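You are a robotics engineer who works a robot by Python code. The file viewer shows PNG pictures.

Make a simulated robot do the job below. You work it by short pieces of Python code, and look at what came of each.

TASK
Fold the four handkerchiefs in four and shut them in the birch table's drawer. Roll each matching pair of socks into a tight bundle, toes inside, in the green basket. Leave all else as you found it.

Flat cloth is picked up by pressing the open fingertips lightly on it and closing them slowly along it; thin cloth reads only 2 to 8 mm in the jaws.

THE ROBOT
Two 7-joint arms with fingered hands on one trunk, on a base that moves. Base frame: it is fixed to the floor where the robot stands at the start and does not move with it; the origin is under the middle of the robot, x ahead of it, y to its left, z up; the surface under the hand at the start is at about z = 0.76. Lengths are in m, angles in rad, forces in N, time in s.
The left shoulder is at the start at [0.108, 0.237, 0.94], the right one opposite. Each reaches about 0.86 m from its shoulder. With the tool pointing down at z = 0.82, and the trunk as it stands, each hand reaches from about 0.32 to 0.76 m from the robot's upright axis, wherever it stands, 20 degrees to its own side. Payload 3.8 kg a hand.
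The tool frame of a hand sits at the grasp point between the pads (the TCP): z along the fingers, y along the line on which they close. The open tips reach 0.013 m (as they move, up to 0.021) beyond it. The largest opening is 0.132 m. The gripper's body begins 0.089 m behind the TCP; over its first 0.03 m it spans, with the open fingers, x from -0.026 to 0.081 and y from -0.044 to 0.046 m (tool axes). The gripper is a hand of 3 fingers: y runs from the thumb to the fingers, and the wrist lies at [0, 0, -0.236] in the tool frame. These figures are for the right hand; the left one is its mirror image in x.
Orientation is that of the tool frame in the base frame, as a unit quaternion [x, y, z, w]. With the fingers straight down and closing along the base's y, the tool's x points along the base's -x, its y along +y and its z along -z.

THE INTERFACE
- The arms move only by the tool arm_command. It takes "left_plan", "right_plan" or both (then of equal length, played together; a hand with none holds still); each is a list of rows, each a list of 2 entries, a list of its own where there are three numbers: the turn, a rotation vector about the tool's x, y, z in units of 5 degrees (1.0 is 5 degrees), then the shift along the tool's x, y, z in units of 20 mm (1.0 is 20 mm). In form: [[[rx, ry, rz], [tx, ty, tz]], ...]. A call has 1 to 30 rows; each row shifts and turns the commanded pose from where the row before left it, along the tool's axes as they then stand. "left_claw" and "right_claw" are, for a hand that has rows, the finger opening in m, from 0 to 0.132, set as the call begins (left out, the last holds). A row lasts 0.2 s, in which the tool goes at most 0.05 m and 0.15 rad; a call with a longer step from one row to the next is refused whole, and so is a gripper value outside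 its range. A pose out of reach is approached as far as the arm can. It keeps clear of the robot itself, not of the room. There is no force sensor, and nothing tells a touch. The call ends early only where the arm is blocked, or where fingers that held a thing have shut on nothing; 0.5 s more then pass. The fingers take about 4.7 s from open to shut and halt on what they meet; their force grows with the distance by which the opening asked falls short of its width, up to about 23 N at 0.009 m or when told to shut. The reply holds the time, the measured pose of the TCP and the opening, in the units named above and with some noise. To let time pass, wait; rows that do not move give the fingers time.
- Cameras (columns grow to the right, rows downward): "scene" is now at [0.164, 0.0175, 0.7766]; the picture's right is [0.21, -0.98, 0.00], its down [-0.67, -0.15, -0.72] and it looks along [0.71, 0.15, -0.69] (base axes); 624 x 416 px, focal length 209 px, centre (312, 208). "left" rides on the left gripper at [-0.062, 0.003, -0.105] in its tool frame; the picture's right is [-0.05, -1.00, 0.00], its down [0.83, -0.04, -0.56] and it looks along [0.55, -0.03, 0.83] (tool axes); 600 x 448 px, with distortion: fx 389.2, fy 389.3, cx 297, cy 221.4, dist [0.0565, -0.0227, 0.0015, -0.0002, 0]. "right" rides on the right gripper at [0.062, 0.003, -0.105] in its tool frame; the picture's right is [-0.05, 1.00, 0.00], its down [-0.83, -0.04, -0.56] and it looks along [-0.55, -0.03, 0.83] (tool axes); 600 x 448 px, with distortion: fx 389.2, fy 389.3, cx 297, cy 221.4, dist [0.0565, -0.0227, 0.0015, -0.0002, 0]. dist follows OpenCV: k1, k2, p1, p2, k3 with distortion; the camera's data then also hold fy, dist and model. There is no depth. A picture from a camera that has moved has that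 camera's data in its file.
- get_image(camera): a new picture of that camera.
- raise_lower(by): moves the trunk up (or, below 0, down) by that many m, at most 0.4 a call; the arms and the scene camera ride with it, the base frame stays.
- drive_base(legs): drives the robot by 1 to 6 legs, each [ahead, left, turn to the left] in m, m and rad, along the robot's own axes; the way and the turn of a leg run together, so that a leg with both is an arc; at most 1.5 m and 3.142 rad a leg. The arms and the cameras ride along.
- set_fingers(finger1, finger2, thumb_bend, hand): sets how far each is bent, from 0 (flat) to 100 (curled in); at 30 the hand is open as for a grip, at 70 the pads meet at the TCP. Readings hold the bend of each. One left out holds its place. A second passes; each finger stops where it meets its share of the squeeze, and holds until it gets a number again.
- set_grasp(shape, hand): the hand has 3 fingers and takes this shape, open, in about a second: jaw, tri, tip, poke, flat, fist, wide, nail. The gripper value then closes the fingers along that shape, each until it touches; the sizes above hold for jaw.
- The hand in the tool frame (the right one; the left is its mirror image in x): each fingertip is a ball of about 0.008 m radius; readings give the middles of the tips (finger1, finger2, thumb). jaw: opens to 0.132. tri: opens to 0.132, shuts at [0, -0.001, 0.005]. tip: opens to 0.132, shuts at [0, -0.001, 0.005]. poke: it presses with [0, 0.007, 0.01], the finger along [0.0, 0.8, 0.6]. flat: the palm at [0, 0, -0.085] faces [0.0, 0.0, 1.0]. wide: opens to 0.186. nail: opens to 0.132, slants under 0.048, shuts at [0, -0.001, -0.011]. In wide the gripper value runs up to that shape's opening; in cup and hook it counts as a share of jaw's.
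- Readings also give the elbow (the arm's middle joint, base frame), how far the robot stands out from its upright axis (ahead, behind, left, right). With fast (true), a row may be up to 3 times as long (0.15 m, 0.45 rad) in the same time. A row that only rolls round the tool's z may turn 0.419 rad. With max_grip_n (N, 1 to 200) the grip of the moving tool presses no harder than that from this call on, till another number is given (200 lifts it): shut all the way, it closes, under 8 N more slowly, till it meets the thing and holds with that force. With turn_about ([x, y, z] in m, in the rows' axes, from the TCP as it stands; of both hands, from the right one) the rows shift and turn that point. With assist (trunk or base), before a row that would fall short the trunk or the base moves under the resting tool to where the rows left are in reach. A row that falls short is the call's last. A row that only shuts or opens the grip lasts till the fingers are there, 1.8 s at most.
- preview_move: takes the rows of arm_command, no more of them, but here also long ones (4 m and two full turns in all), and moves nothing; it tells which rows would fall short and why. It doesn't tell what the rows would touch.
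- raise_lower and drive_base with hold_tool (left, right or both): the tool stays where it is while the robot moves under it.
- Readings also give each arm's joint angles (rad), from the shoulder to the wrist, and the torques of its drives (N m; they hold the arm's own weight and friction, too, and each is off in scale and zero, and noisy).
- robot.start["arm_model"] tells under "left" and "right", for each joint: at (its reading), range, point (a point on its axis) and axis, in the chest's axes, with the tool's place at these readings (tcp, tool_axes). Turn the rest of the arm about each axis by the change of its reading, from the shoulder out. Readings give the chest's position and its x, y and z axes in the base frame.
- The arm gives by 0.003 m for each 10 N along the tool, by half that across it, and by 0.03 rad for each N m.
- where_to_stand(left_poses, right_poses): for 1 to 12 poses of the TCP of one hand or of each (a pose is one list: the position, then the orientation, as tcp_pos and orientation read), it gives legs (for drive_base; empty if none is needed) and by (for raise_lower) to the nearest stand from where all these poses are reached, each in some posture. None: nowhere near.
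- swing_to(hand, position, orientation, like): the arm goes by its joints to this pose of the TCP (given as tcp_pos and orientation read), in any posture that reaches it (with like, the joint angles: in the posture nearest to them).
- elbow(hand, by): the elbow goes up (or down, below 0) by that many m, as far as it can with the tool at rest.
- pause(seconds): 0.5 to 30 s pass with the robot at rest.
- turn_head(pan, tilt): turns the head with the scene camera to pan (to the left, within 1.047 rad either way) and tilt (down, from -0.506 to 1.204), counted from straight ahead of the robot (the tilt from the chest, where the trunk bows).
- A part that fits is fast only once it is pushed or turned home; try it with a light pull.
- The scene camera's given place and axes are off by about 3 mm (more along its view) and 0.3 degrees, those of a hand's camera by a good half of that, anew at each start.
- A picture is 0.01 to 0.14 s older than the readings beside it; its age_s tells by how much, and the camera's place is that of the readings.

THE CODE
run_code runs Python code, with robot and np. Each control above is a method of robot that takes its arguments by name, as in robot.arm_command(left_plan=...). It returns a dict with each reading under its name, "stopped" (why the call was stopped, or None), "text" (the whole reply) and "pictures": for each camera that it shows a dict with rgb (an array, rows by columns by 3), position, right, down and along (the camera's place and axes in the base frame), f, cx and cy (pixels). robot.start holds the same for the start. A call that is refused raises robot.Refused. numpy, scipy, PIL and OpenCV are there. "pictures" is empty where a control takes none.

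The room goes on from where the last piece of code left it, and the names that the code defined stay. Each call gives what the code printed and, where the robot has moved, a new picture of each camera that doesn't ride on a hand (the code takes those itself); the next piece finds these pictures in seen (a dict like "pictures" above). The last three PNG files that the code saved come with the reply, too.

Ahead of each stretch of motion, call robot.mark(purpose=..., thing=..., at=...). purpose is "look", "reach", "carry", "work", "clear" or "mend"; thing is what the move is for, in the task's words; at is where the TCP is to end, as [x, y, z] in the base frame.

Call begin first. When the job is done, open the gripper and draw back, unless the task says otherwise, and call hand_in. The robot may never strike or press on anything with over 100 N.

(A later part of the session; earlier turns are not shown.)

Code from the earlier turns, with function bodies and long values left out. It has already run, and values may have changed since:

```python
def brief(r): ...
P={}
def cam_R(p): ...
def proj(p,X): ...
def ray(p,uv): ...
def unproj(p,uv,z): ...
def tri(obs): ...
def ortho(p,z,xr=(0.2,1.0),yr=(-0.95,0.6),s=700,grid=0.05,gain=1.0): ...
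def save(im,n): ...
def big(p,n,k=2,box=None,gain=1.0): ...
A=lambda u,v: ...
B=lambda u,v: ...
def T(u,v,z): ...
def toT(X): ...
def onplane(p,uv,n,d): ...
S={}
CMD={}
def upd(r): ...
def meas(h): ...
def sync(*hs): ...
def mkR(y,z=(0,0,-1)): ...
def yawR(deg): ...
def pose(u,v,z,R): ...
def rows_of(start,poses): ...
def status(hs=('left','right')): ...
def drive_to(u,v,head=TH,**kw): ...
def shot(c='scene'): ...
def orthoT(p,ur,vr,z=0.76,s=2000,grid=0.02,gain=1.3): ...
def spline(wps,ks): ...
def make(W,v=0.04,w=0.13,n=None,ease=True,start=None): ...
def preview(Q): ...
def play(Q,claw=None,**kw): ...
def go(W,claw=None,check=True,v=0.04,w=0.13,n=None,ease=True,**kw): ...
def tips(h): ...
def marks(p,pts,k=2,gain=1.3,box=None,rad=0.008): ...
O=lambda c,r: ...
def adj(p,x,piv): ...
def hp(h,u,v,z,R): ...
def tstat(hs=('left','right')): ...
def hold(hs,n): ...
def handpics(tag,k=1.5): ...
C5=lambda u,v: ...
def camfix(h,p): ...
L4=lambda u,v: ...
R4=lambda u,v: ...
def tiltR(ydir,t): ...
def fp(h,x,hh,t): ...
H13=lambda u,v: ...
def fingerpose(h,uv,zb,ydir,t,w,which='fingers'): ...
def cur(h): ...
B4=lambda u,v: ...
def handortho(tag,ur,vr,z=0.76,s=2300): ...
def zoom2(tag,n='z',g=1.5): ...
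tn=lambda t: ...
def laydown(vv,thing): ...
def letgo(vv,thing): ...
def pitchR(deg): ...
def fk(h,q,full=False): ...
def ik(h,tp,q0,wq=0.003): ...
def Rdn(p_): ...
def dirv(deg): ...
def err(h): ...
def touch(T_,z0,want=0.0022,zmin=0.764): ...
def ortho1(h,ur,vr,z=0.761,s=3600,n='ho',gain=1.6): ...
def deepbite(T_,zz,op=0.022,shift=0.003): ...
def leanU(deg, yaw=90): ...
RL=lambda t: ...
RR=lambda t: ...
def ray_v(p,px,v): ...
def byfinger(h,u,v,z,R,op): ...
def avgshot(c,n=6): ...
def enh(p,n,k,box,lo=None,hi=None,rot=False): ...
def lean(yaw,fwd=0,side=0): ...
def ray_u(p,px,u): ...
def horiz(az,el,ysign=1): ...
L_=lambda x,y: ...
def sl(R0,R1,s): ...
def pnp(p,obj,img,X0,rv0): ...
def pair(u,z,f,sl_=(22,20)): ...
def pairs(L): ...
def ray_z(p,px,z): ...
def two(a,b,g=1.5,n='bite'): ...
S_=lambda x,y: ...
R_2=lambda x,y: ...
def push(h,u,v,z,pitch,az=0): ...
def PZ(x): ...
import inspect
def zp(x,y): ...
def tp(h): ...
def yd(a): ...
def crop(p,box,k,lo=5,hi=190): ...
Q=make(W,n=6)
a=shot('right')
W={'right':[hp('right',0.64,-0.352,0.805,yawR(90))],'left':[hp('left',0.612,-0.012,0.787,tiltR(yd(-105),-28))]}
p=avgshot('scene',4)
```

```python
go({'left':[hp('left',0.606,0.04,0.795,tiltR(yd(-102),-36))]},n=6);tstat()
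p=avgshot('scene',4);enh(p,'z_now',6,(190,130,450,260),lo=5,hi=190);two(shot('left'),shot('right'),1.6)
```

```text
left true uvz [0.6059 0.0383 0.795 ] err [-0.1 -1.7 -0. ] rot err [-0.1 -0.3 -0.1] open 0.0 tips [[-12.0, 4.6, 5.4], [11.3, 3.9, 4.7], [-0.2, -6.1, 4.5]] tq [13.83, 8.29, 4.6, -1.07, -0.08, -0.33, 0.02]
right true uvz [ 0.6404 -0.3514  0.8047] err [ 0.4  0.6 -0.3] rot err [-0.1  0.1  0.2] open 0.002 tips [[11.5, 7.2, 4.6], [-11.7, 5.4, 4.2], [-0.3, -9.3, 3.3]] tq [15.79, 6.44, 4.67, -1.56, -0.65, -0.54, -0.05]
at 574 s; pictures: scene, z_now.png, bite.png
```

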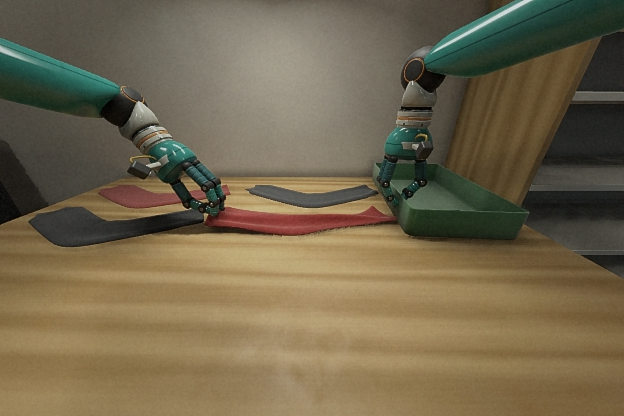

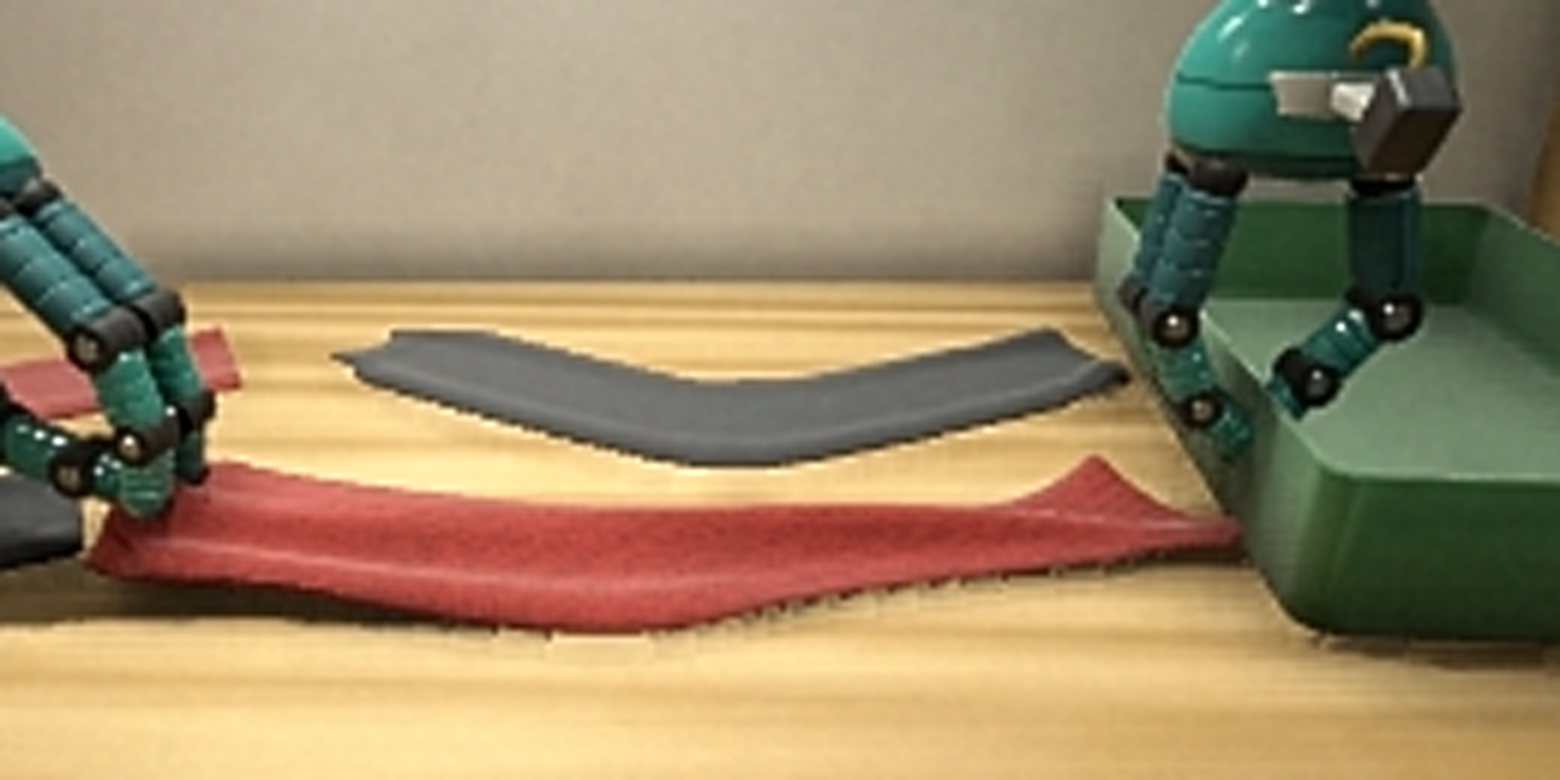

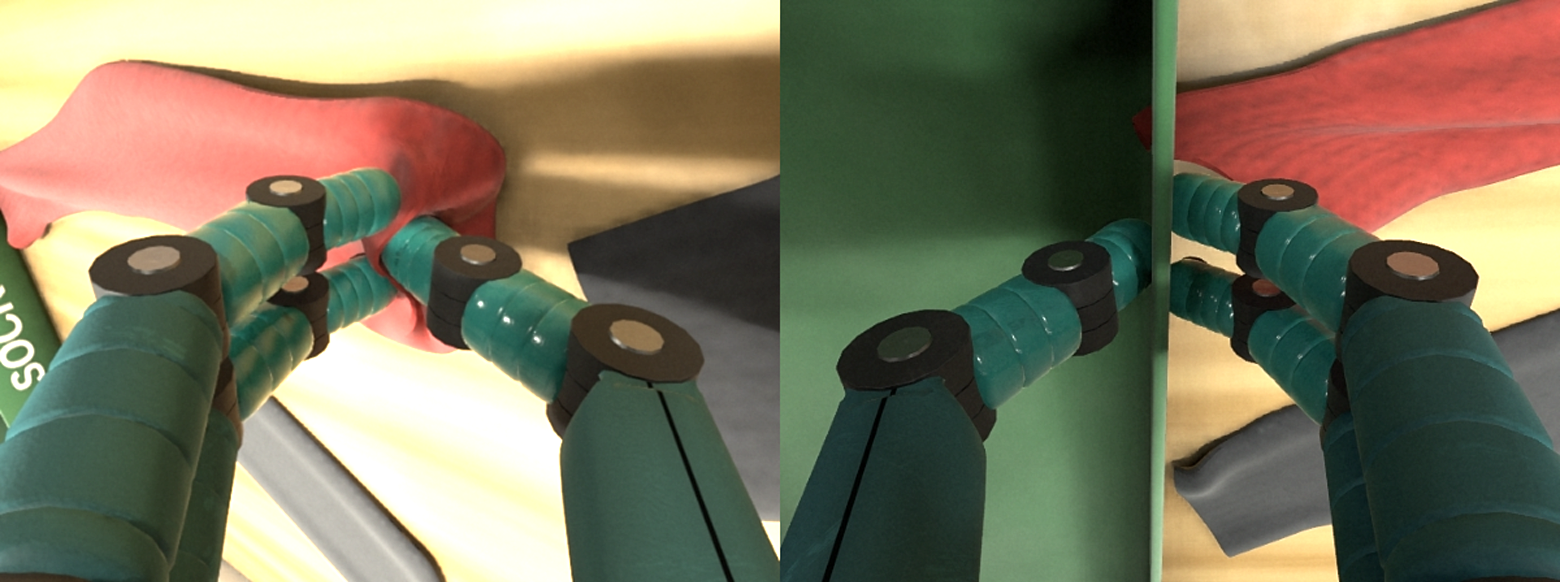

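```python
HK=np.array([0.61,-0.358,0.765])
def arcp(phi,L,b=15):
    f=np.radians(phi);b=np.radians(b);return HK+L*np.array([-np.sin(b)*np.cos(f),np.sin(f),np.cos(b)*np.cos(f)])
robot.mark(purpose='mend',thing='red sock snagged at the basket',at=T(*arcp(38,0.382)).tolist())
W={'left':[hp('left',*arcp(75,0.37),tiltR(yd(-100),-34)),hp('left',*arcp(55,0.372),tiltR(yd(-95),-28)),hp('left',*arcp(38,0.382),tiltR(yd(-90),-22))]}
go(W,v=0.03);tstat()
p=avgshot('scene',4);big(p,'z_now',2);P['up1']=avgshot('right',3);big(P['up1'],'rr',1.6,gain=1.8)
```

```text
left true uvz [ 0.5327 -0.1229  1.056 ] err [ 0.6 -0.1  0.2] rot err [-0.1 -0.2  0.1] open 0.0 tips [[-12.0, 4.6, 5.4], [11.3, 3.9, 4.7], [-0.2, -6.1, 4.5]] tq [13.92, 3.04, 6.48, -2.02, 0.38, 0.05, 0.01]
right true uvz [ 0.64   -0.3524  0.8052] err [ 0.  -0.4  0.2] rot err [-0.  -0.   0.2] open 0.0022 tips [[11.5, 7.2, 4.6], [-11.7, 5.4, 4.2], [-0.3, -9.3, 3.3]] tq [15.54, 5.88, 5.27, -1.6, -0.48, -0.03, -0.02]
at 578 s; pictures: scene, z_now.png, rr.png
```

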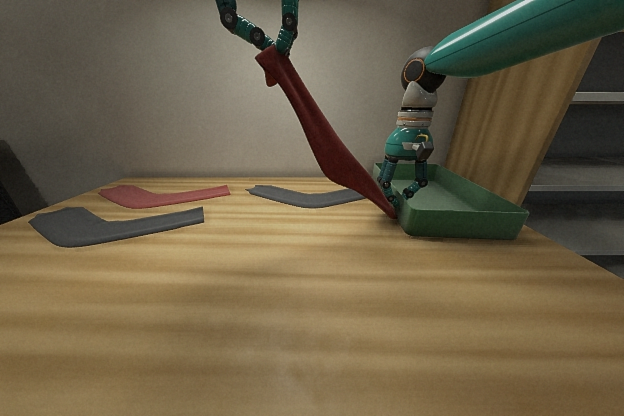

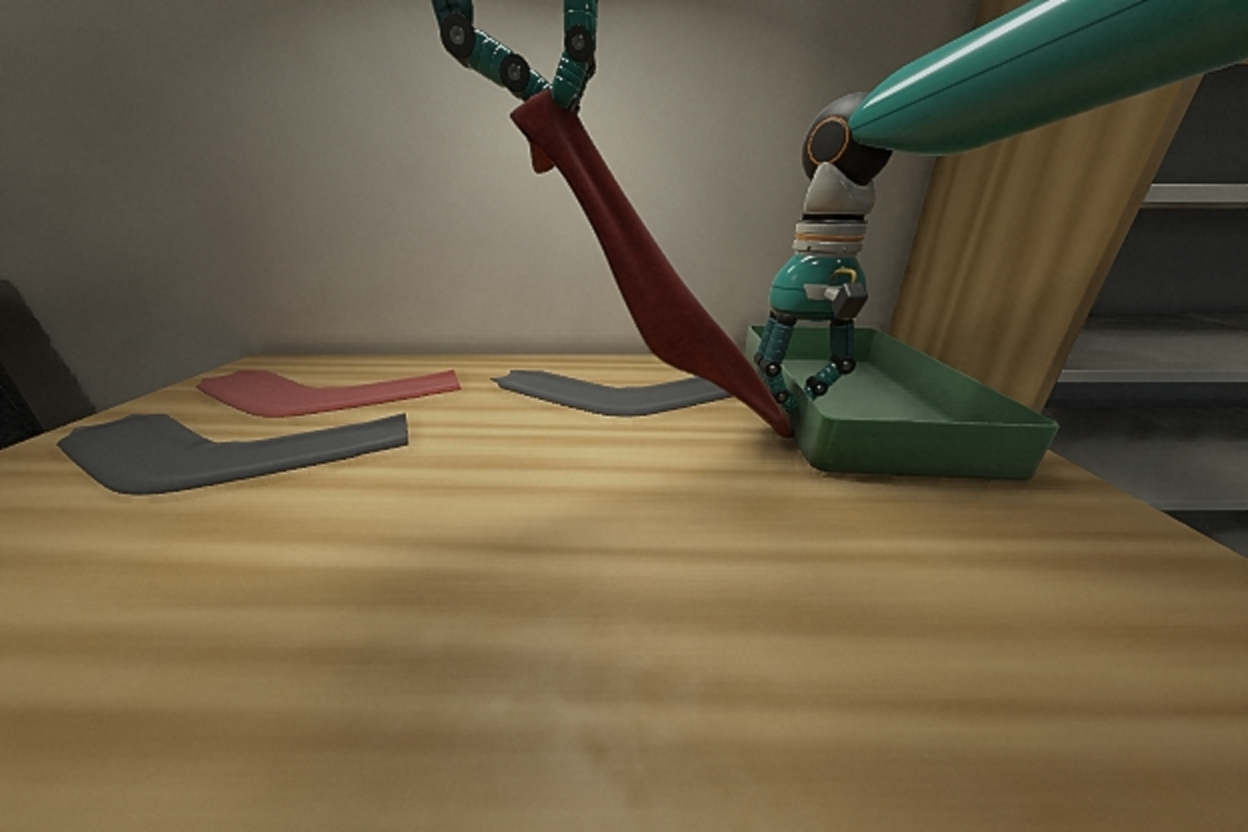

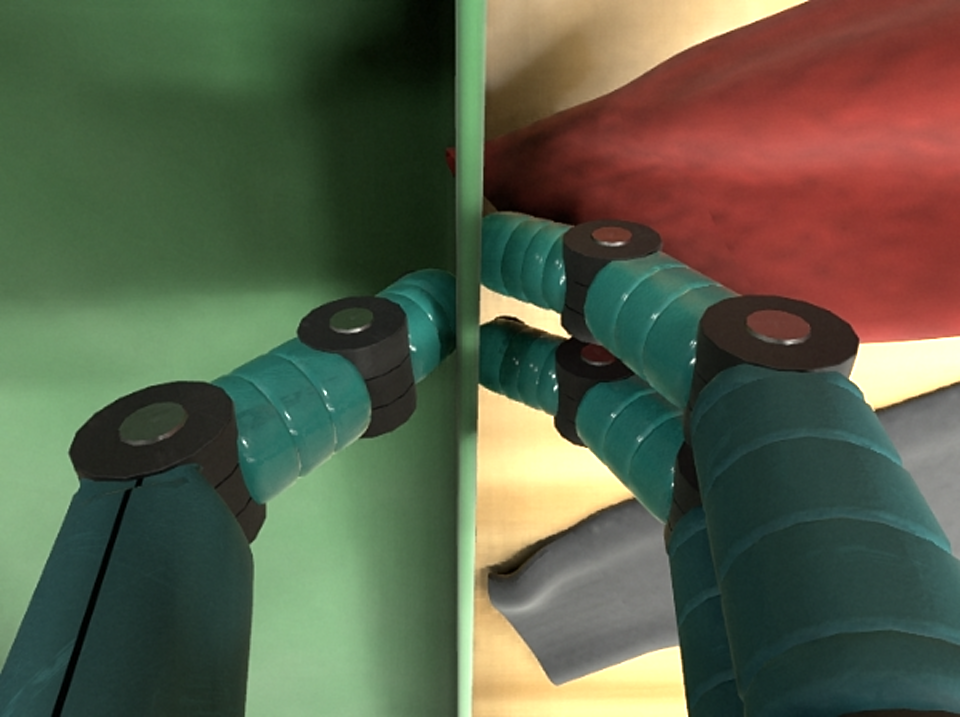

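```python
W={'left':[hp('left',*arcp(24,0.398,24),tiltR(yd(-90),-20))]}
go(W,v=0.02);tstat()
p=avgshot('scene',4);enh(p,'z_now',6,(300,110,480,260),lo=0,hi=150);P['up2']=avgshot('right',3);big(P['up2'],'rr',1.6,gain=1.8)
```

```text
left true uvz [ 0.4622 -0.1957  1.0971] err [ 0.1  0.4 -0.1] rot err [-0.1  0.   0.1] open 0.0 tips [[-12.0, 4.6, 5.4], [11.3, 3.9, 4.7], [-0.2, -6.1, 4.5]] tq [13.19, 2.78, 6.51, -2.87, 0.49, 0.16, 0.04]
right true uvz [ 0.6399 -0.3523  0.8053] err [-0.1 -0.3  0.3] rot err [0.  0.1 0.2] open 0.002 tips [[11.5, 7.2, 4.6], [-11.7, 5.4, 4.2], [-0.3, -9.3, 3.3]] tq [15.39, 5.37, 5.02, -1.56, -0.59, 0.05, -0.04]
at 584 s; pictures: scene, z_now.png, rr.png
```

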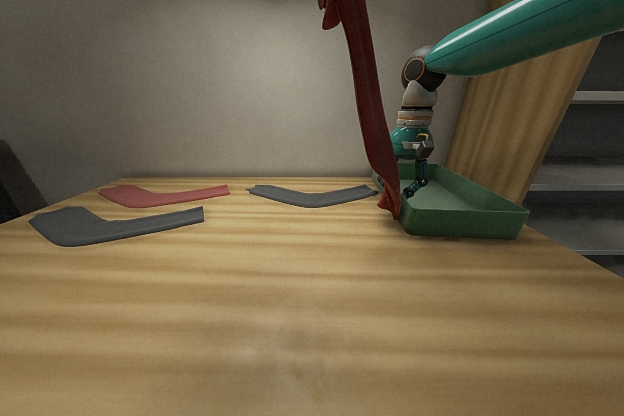

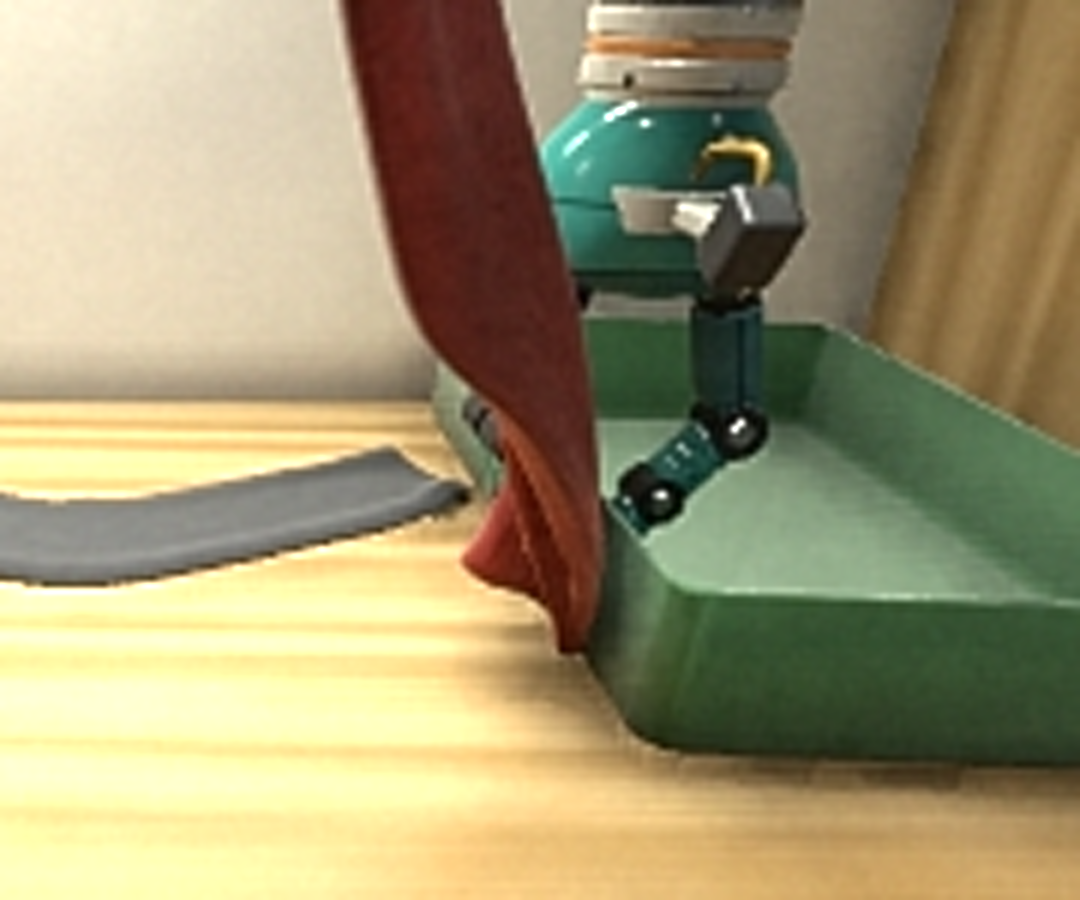

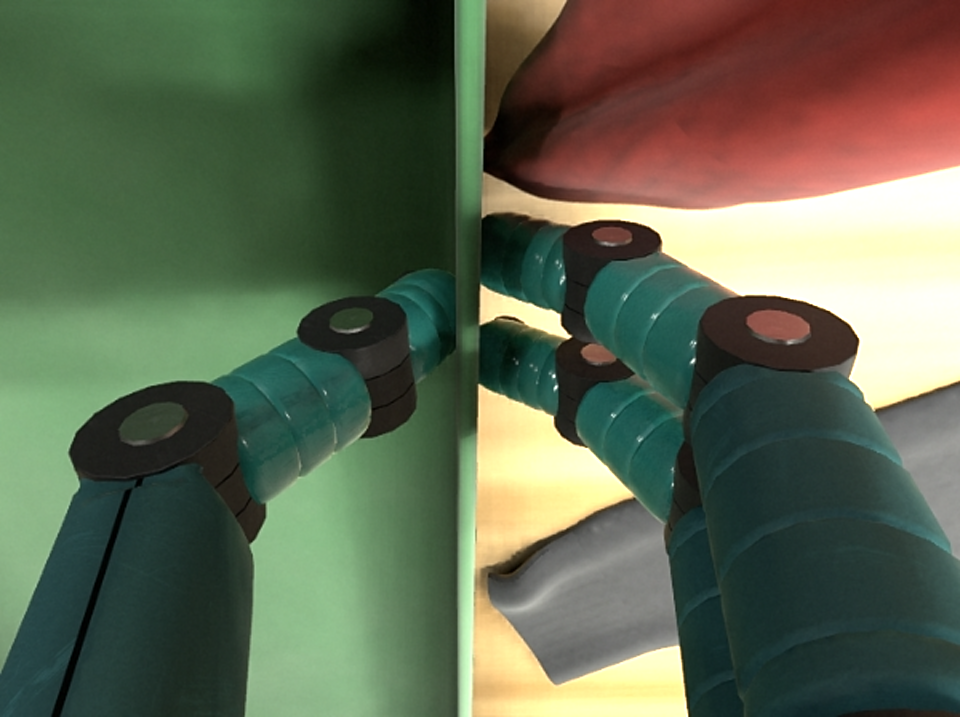

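```python
W={'left':[hp('left',*arcp(25,0.42,22),tiltR(yd(-90),-20))]}
go(W,n=4);tstat()
p=avgshot('scene',2);enh(p,'z_now',6,(300,110,480,260),lo=0,hi=150);P['up3']=shot('right');big(P['up3'],'rr',1.6,gain=1.8)
```

```text
left true uvz [ 0.4671 -0.1798  1.1191] err [-0.3  0.7  1.2] rot err [-0.1  0.   0.1] open 0.0 tips [[-12.0, 4.6, 5.4], [11.3, 3.9, 4.7], [-0.2, -6.1, 4.5]] tq [12.11, 2.27, 5.46, -2.45, 0.18, 0.28, 0.06]
right true uvz [ 0.6401 -0.3532  0.8042] err [ 0.1 -1.2 -0.8] rot err [0.1 0.1 0.2] open 0.002 tips [[11.5, 7.2, 4.6], [-12.0, 5.0, 3.9], [-0.3, -9.3, 3.3]] tq [17.07, 4.45, 6.54, -0.84, 0.05, 0.07, -0.07]
at 586 s; pictures: scene, z_now.png, rr.png
```

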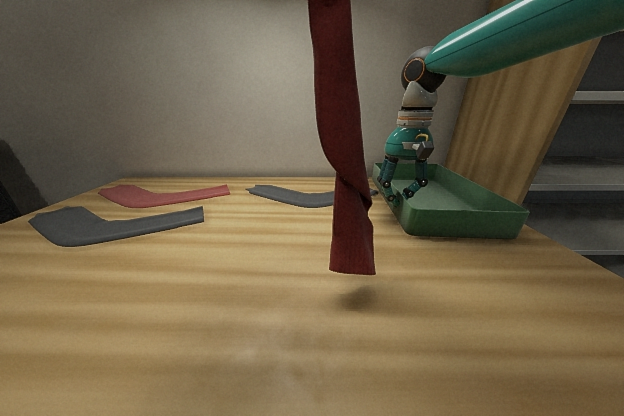

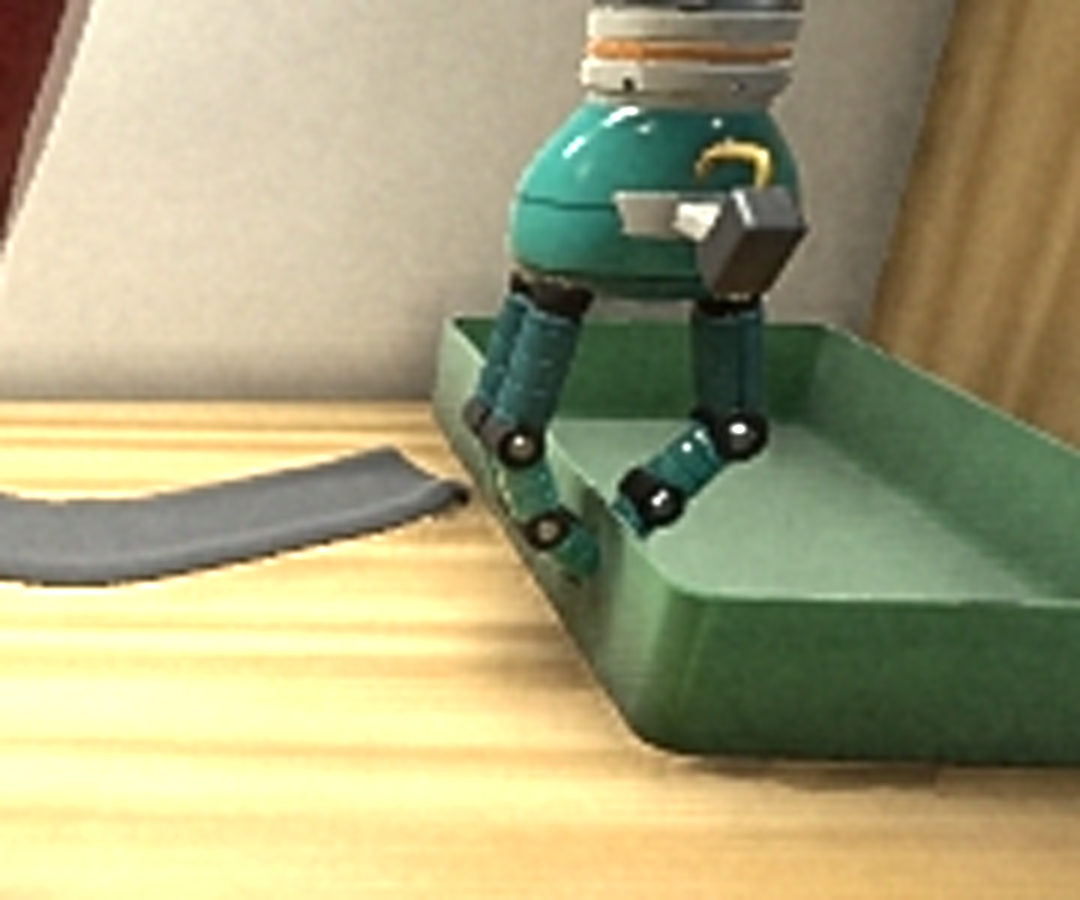

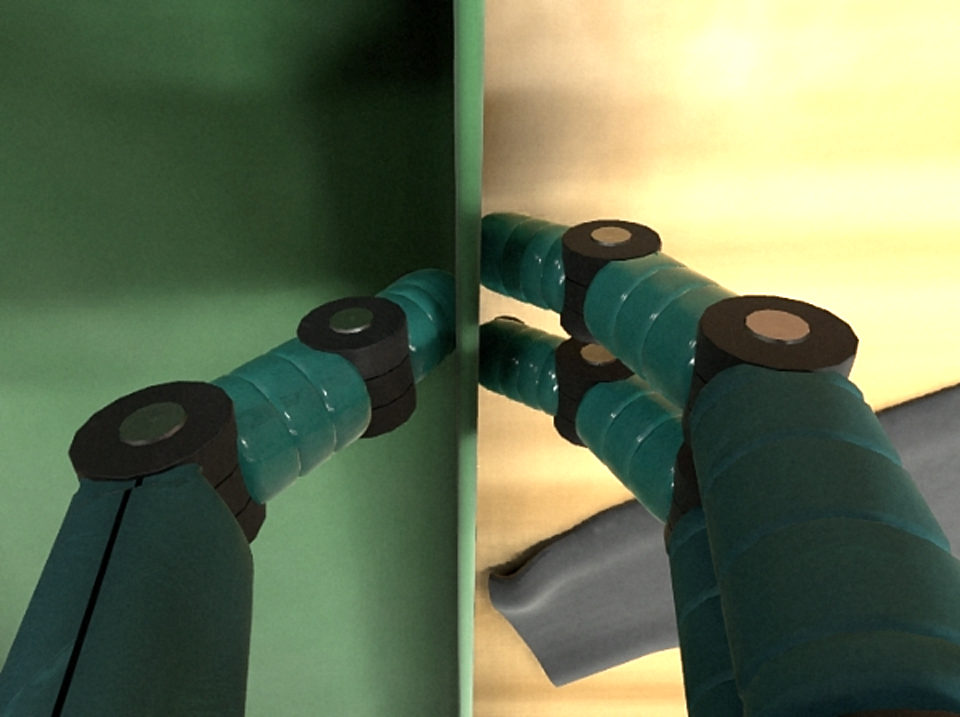

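```python
upd(robot.pause(seconds=2.0))
p=avgshot('scene',4);P['hang']=p
box=(360,150,550,250)
a=crop(P['bask0'],box,8);b=crop(p,box,8)
ov=np.dstack([a.mean(2),b.mean(2),b.mean(2)]).astype(np.uint8)
save(ov,'ov');big(p,'z_now',2);big(shot('left'),'ll',1.4,gain=1.5)
```

```text
at 591 s; pictures: scene, ov.png, z_now.png, ll.png
```

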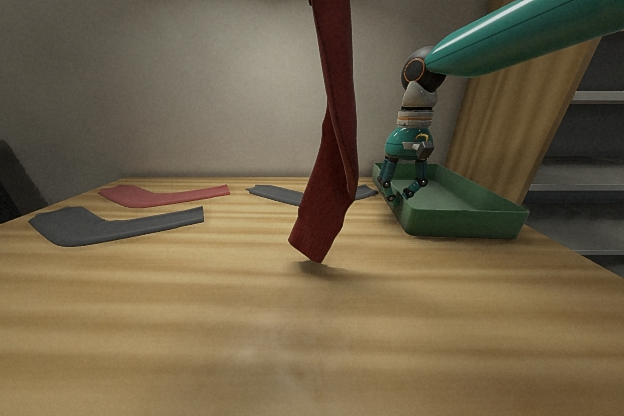

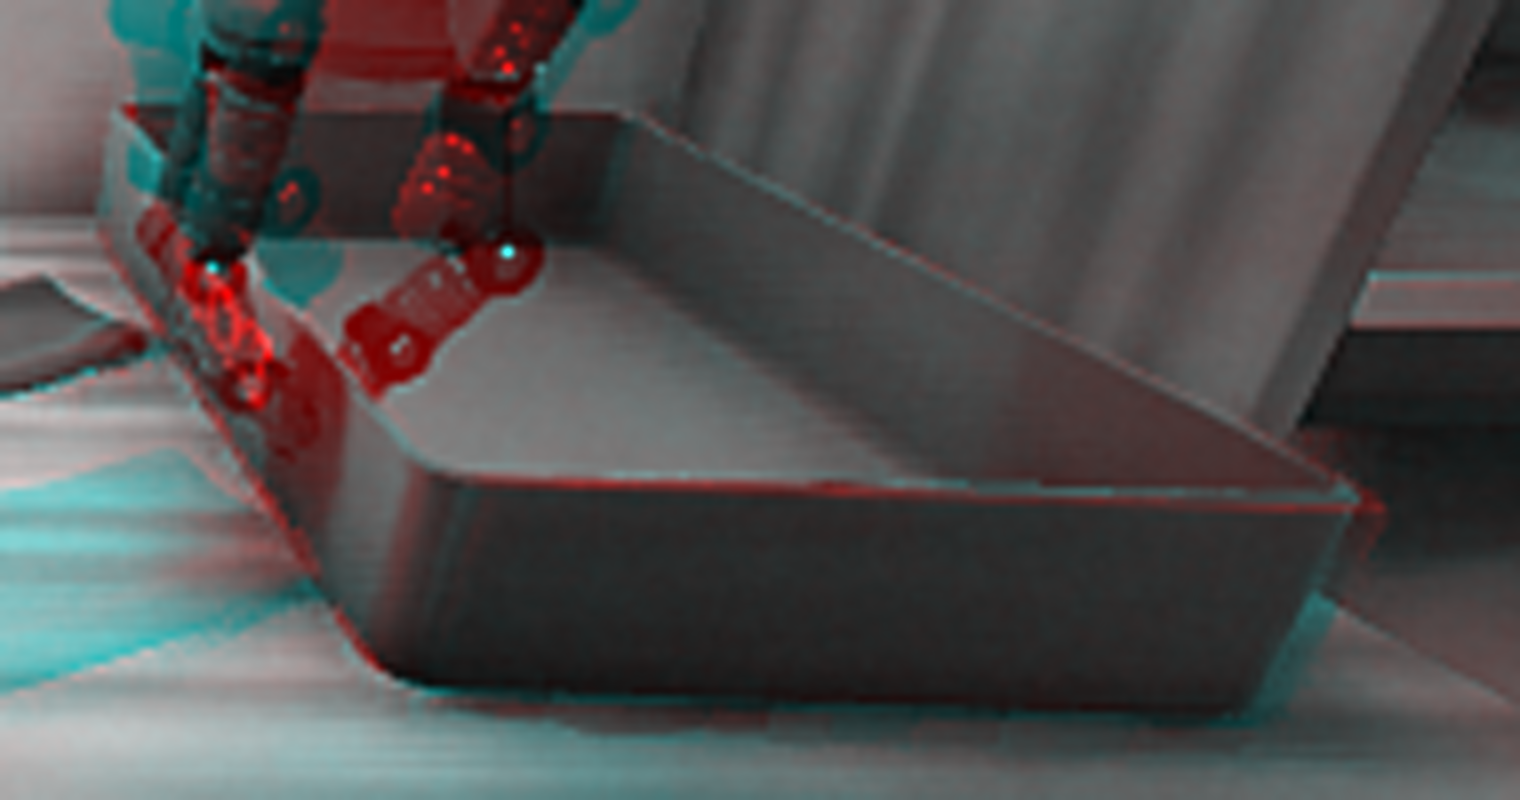

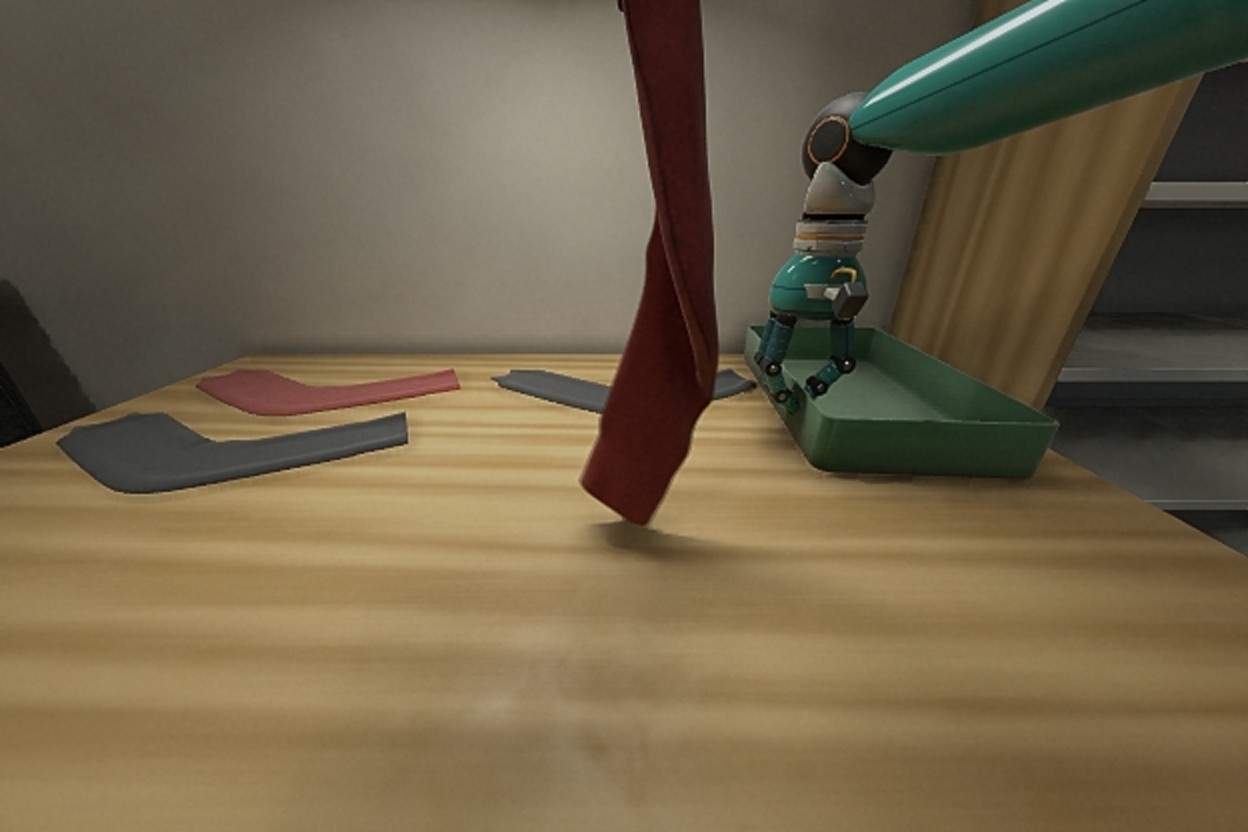

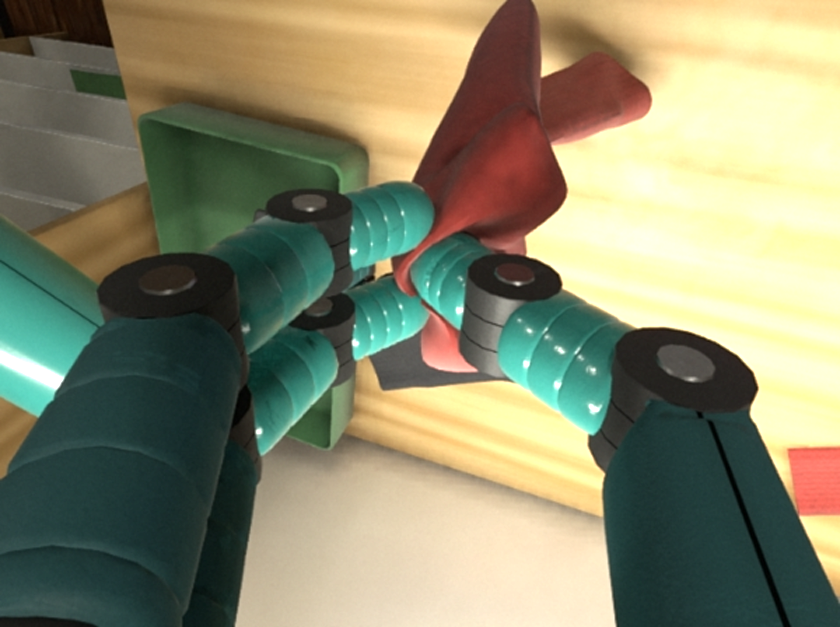

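```python
robot.mark(purpose='clear',thing='green basket',at=T(0.55,-0.46,0.92).tolist())
Q={'right':[CMD['right']]*3}
play(Q,{'right':0.03})
robot.mark(purpose='carry',thing='red sock',at=T(0.45,-0.27,1.125).tolist())
W={'right':[hp('right',0.64,-0.354,0.86,yawR(90)),hp('right',0.56,-0.46,0.90,tiltR(yd(95),-15))],
   'left':[hp('left',0.462,-0.21,1.124,tiltR(yd(-105),-20)),hp('left',0.452,-0.27,1.124,tiltR(yd(-135),-15))]}
go(W,v=0.02,w=0.06);tstat(['left'])
import time
ims=[]
for i in range(4):
    q=shot('scene');ims.append(crop(q,(290,0,470,300),2.2));time.sleep(0.3)
save(np.hstack(ims),'seq');big(shot('left'),'ll',1.4,gain=1.5)
```

```text
left true uvz [ 0.4522 -0.2694  1.1244] err [0.2 0.6 0.4] rot err [-0.2 -0.1 -0.1] open 0.0 tips [[-12.0, 4.6, 5.4], [11.3, 3.9, 4.7], [-0.2, -6.1, 4.5]] tq [14.11, 4.75, 5.04, -1.78, 0.29, 0.16, 0.07]
at 597 s; pictures: scene, seq.png, ll.png
```

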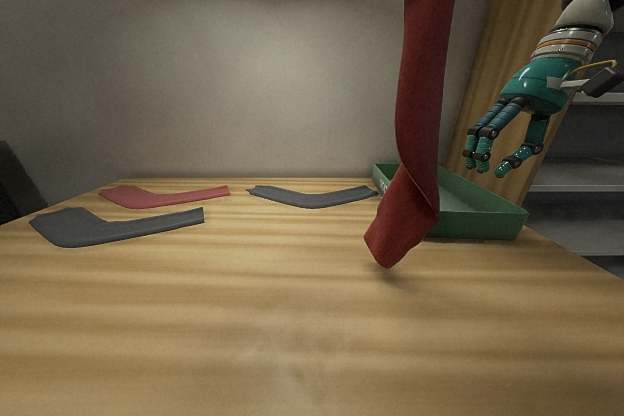

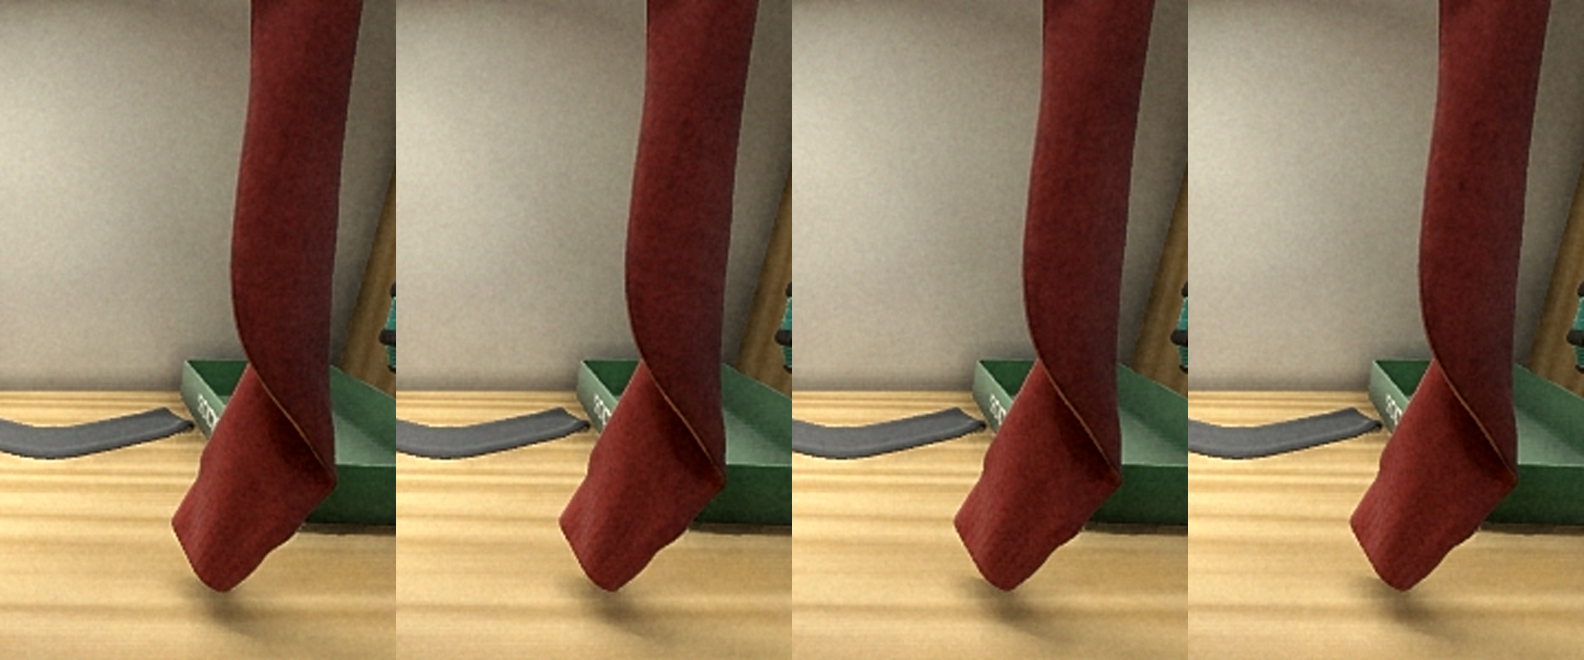

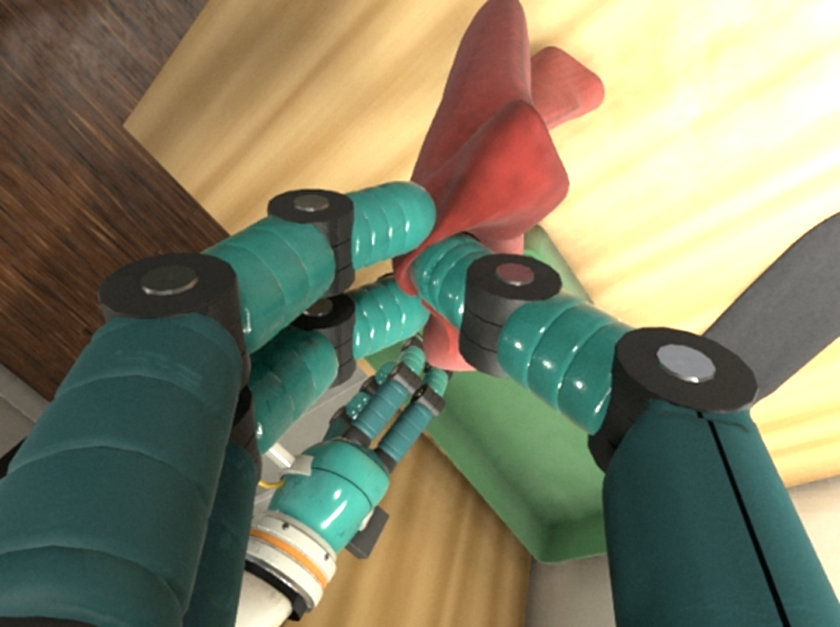

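```python
ps=avgshot('scene',3);pl=camfix('left',avgshot('left',2))
for a,b in[((368.2,237.7),(603/1.4,95/1.4)),((391,268),(555/1.4,46/1.4)),((442,220),(503/1.4,0))]:
    X,res=tri([(ps,np.array(a)),(pl,np.array(b))]);print(toT(X).round(3),res)
print(ray_z(ps,(290+245/2.2,612/2.2),0.759))
big(shot('right'),'rr',1.4,gain=1.5)
```

```text
[ 0.501 -0.252  0.799] [array([-2. , -0.2]), array([-3.2,  1.3])]
[ 0.452 -0.267  0.781] [array([-7.2, -1.4]), array([-9.8,  3.4])]
[ 0.402 -0.271  0.889] [array([-22.8,  -2.6]), array([-25.8,   5. ])]
[ 0.45235746 -0.2970264   0.759     ]
at 597 s; pictures: rr.png
```

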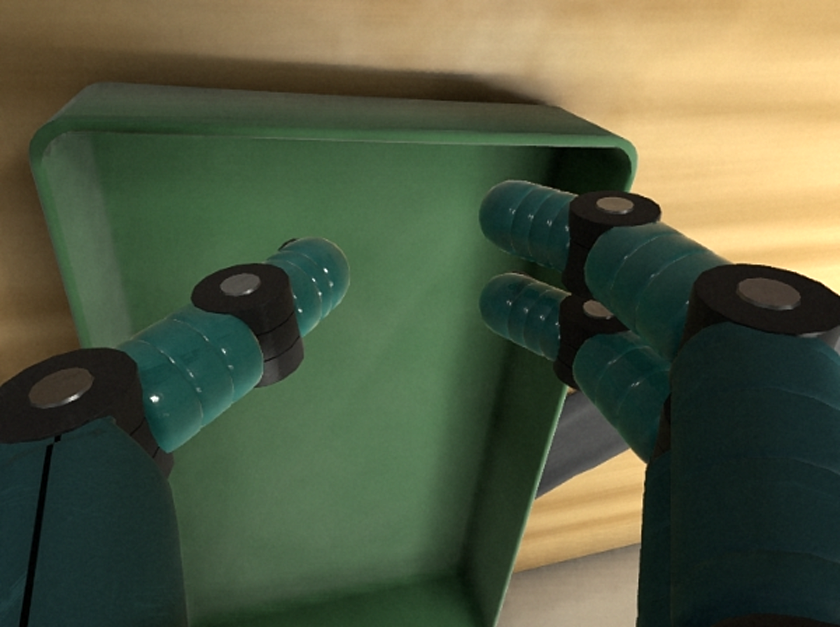

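```python
robot.mark(purpose='carry',thing='red sock',at=T(0.415,-0.10,0.99).tolist())
W={'left':[hp('left',0.445,-0.245,1.10,tiltR(yd(-137),-15)),hp('left',0.43,-0.185,1.06,tiltR(yd(-137),-17)),hp('left',0.415,-0.10,0.99,tiltR(yd(-128),-20))]}
go(W,v=0.025,w=0.06)
p=avgshot('scene',3);big(p,'z_now',3,box=(160,60,520,330));big(shot('left'),'ll',1.4,gain=1.3)
```

```text
at 600 s; pictures: scene, z_now.png, ll.png
```

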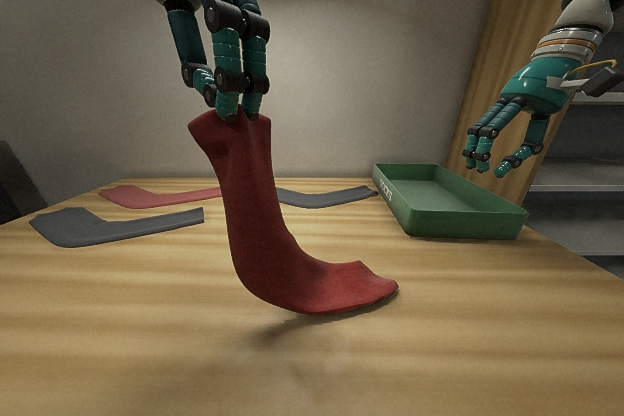

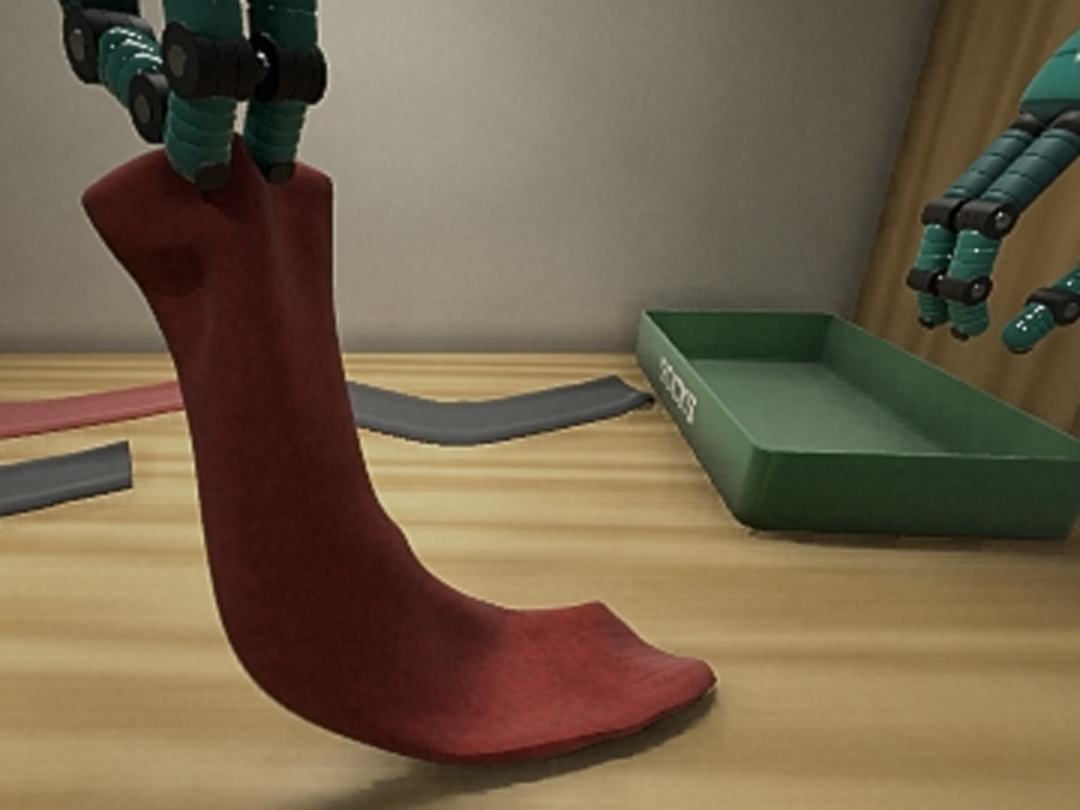

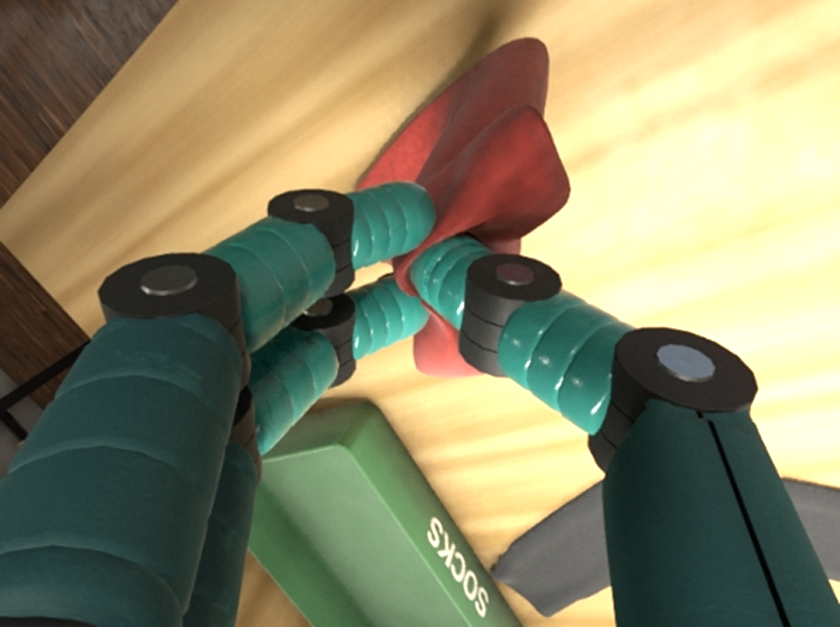

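```python
for q in[(360,261),(398,286),(311,313),(330,264)]: print(ray_z(p,q,0.763).round(3))
save(orthoT(P['socks0'],(0.48,0.92),(-0.45,0.52),z=0.763,s=1500),'o0')
am=robot.start['arm_model']
print([j['range'] for j in am['left']['joints']] if 'joints' in am['left'] else am['left'])
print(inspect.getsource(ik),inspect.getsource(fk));print(S.keys())
```

```text
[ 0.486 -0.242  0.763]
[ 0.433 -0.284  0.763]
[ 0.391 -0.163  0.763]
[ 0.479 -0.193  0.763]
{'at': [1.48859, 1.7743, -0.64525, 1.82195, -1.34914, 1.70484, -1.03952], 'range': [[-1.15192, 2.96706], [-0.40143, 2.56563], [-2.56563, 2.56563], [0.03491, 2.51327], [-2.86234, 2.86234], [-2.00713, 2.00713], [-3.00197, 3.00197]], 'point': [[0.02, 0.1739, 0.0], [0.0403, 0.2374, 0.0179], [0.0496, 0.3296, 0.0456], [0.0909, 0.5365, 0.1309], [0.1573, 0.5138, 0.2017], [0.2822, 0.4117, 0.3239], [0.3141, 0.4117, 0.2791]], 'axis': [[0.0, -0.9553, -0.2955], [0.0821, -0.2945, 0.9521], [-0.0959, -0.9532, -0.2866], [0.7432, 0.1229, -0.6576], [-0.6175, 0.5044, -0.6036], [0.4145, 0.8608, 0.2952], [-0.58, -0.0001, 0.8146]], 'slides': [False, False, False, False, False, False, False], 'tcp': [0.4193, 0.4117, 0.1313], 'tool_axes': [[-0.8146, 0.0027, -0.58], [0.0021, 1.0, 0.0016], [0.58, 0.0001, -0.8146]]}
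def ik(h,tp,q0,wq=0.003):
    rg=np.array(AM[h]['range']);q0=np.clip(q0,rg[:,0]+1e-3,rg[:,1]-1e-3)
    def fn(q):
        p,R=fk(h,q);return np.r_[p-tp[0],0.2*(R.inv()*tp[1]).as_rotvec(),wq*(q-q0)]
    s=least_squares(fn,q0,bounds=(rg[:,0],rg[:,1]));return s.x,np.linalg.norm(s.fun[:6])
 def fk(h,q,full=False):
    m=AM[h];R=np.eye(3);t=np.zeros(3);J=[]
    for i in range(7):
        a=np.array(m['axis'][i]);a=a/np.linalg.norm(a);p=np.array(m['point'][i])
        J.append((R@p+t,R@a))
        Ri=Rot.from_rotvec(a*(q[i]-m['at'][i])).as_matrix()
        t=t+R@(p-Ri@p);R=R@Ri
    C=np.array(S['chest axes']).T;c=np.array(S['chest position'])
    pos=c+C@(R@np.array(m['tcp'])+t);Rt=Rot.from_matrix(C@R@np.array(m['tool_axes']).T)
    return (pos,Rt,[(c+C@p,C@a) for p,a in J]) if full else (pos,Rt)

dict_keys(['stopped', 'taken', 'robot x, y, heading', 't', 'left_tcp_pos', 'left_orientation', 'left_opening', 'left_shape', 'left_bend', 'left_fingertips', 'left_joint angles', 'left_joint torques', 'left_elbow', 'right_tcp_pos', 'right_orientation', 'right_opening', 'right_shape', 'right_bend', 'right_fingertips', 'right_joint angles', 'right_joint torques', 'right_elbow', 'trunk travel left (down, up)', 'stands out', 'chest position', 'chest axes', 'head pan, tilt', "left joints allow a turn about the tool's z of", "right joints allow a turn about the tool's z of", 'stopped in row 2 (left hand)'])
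at 600 s; pictures: o0.png
```

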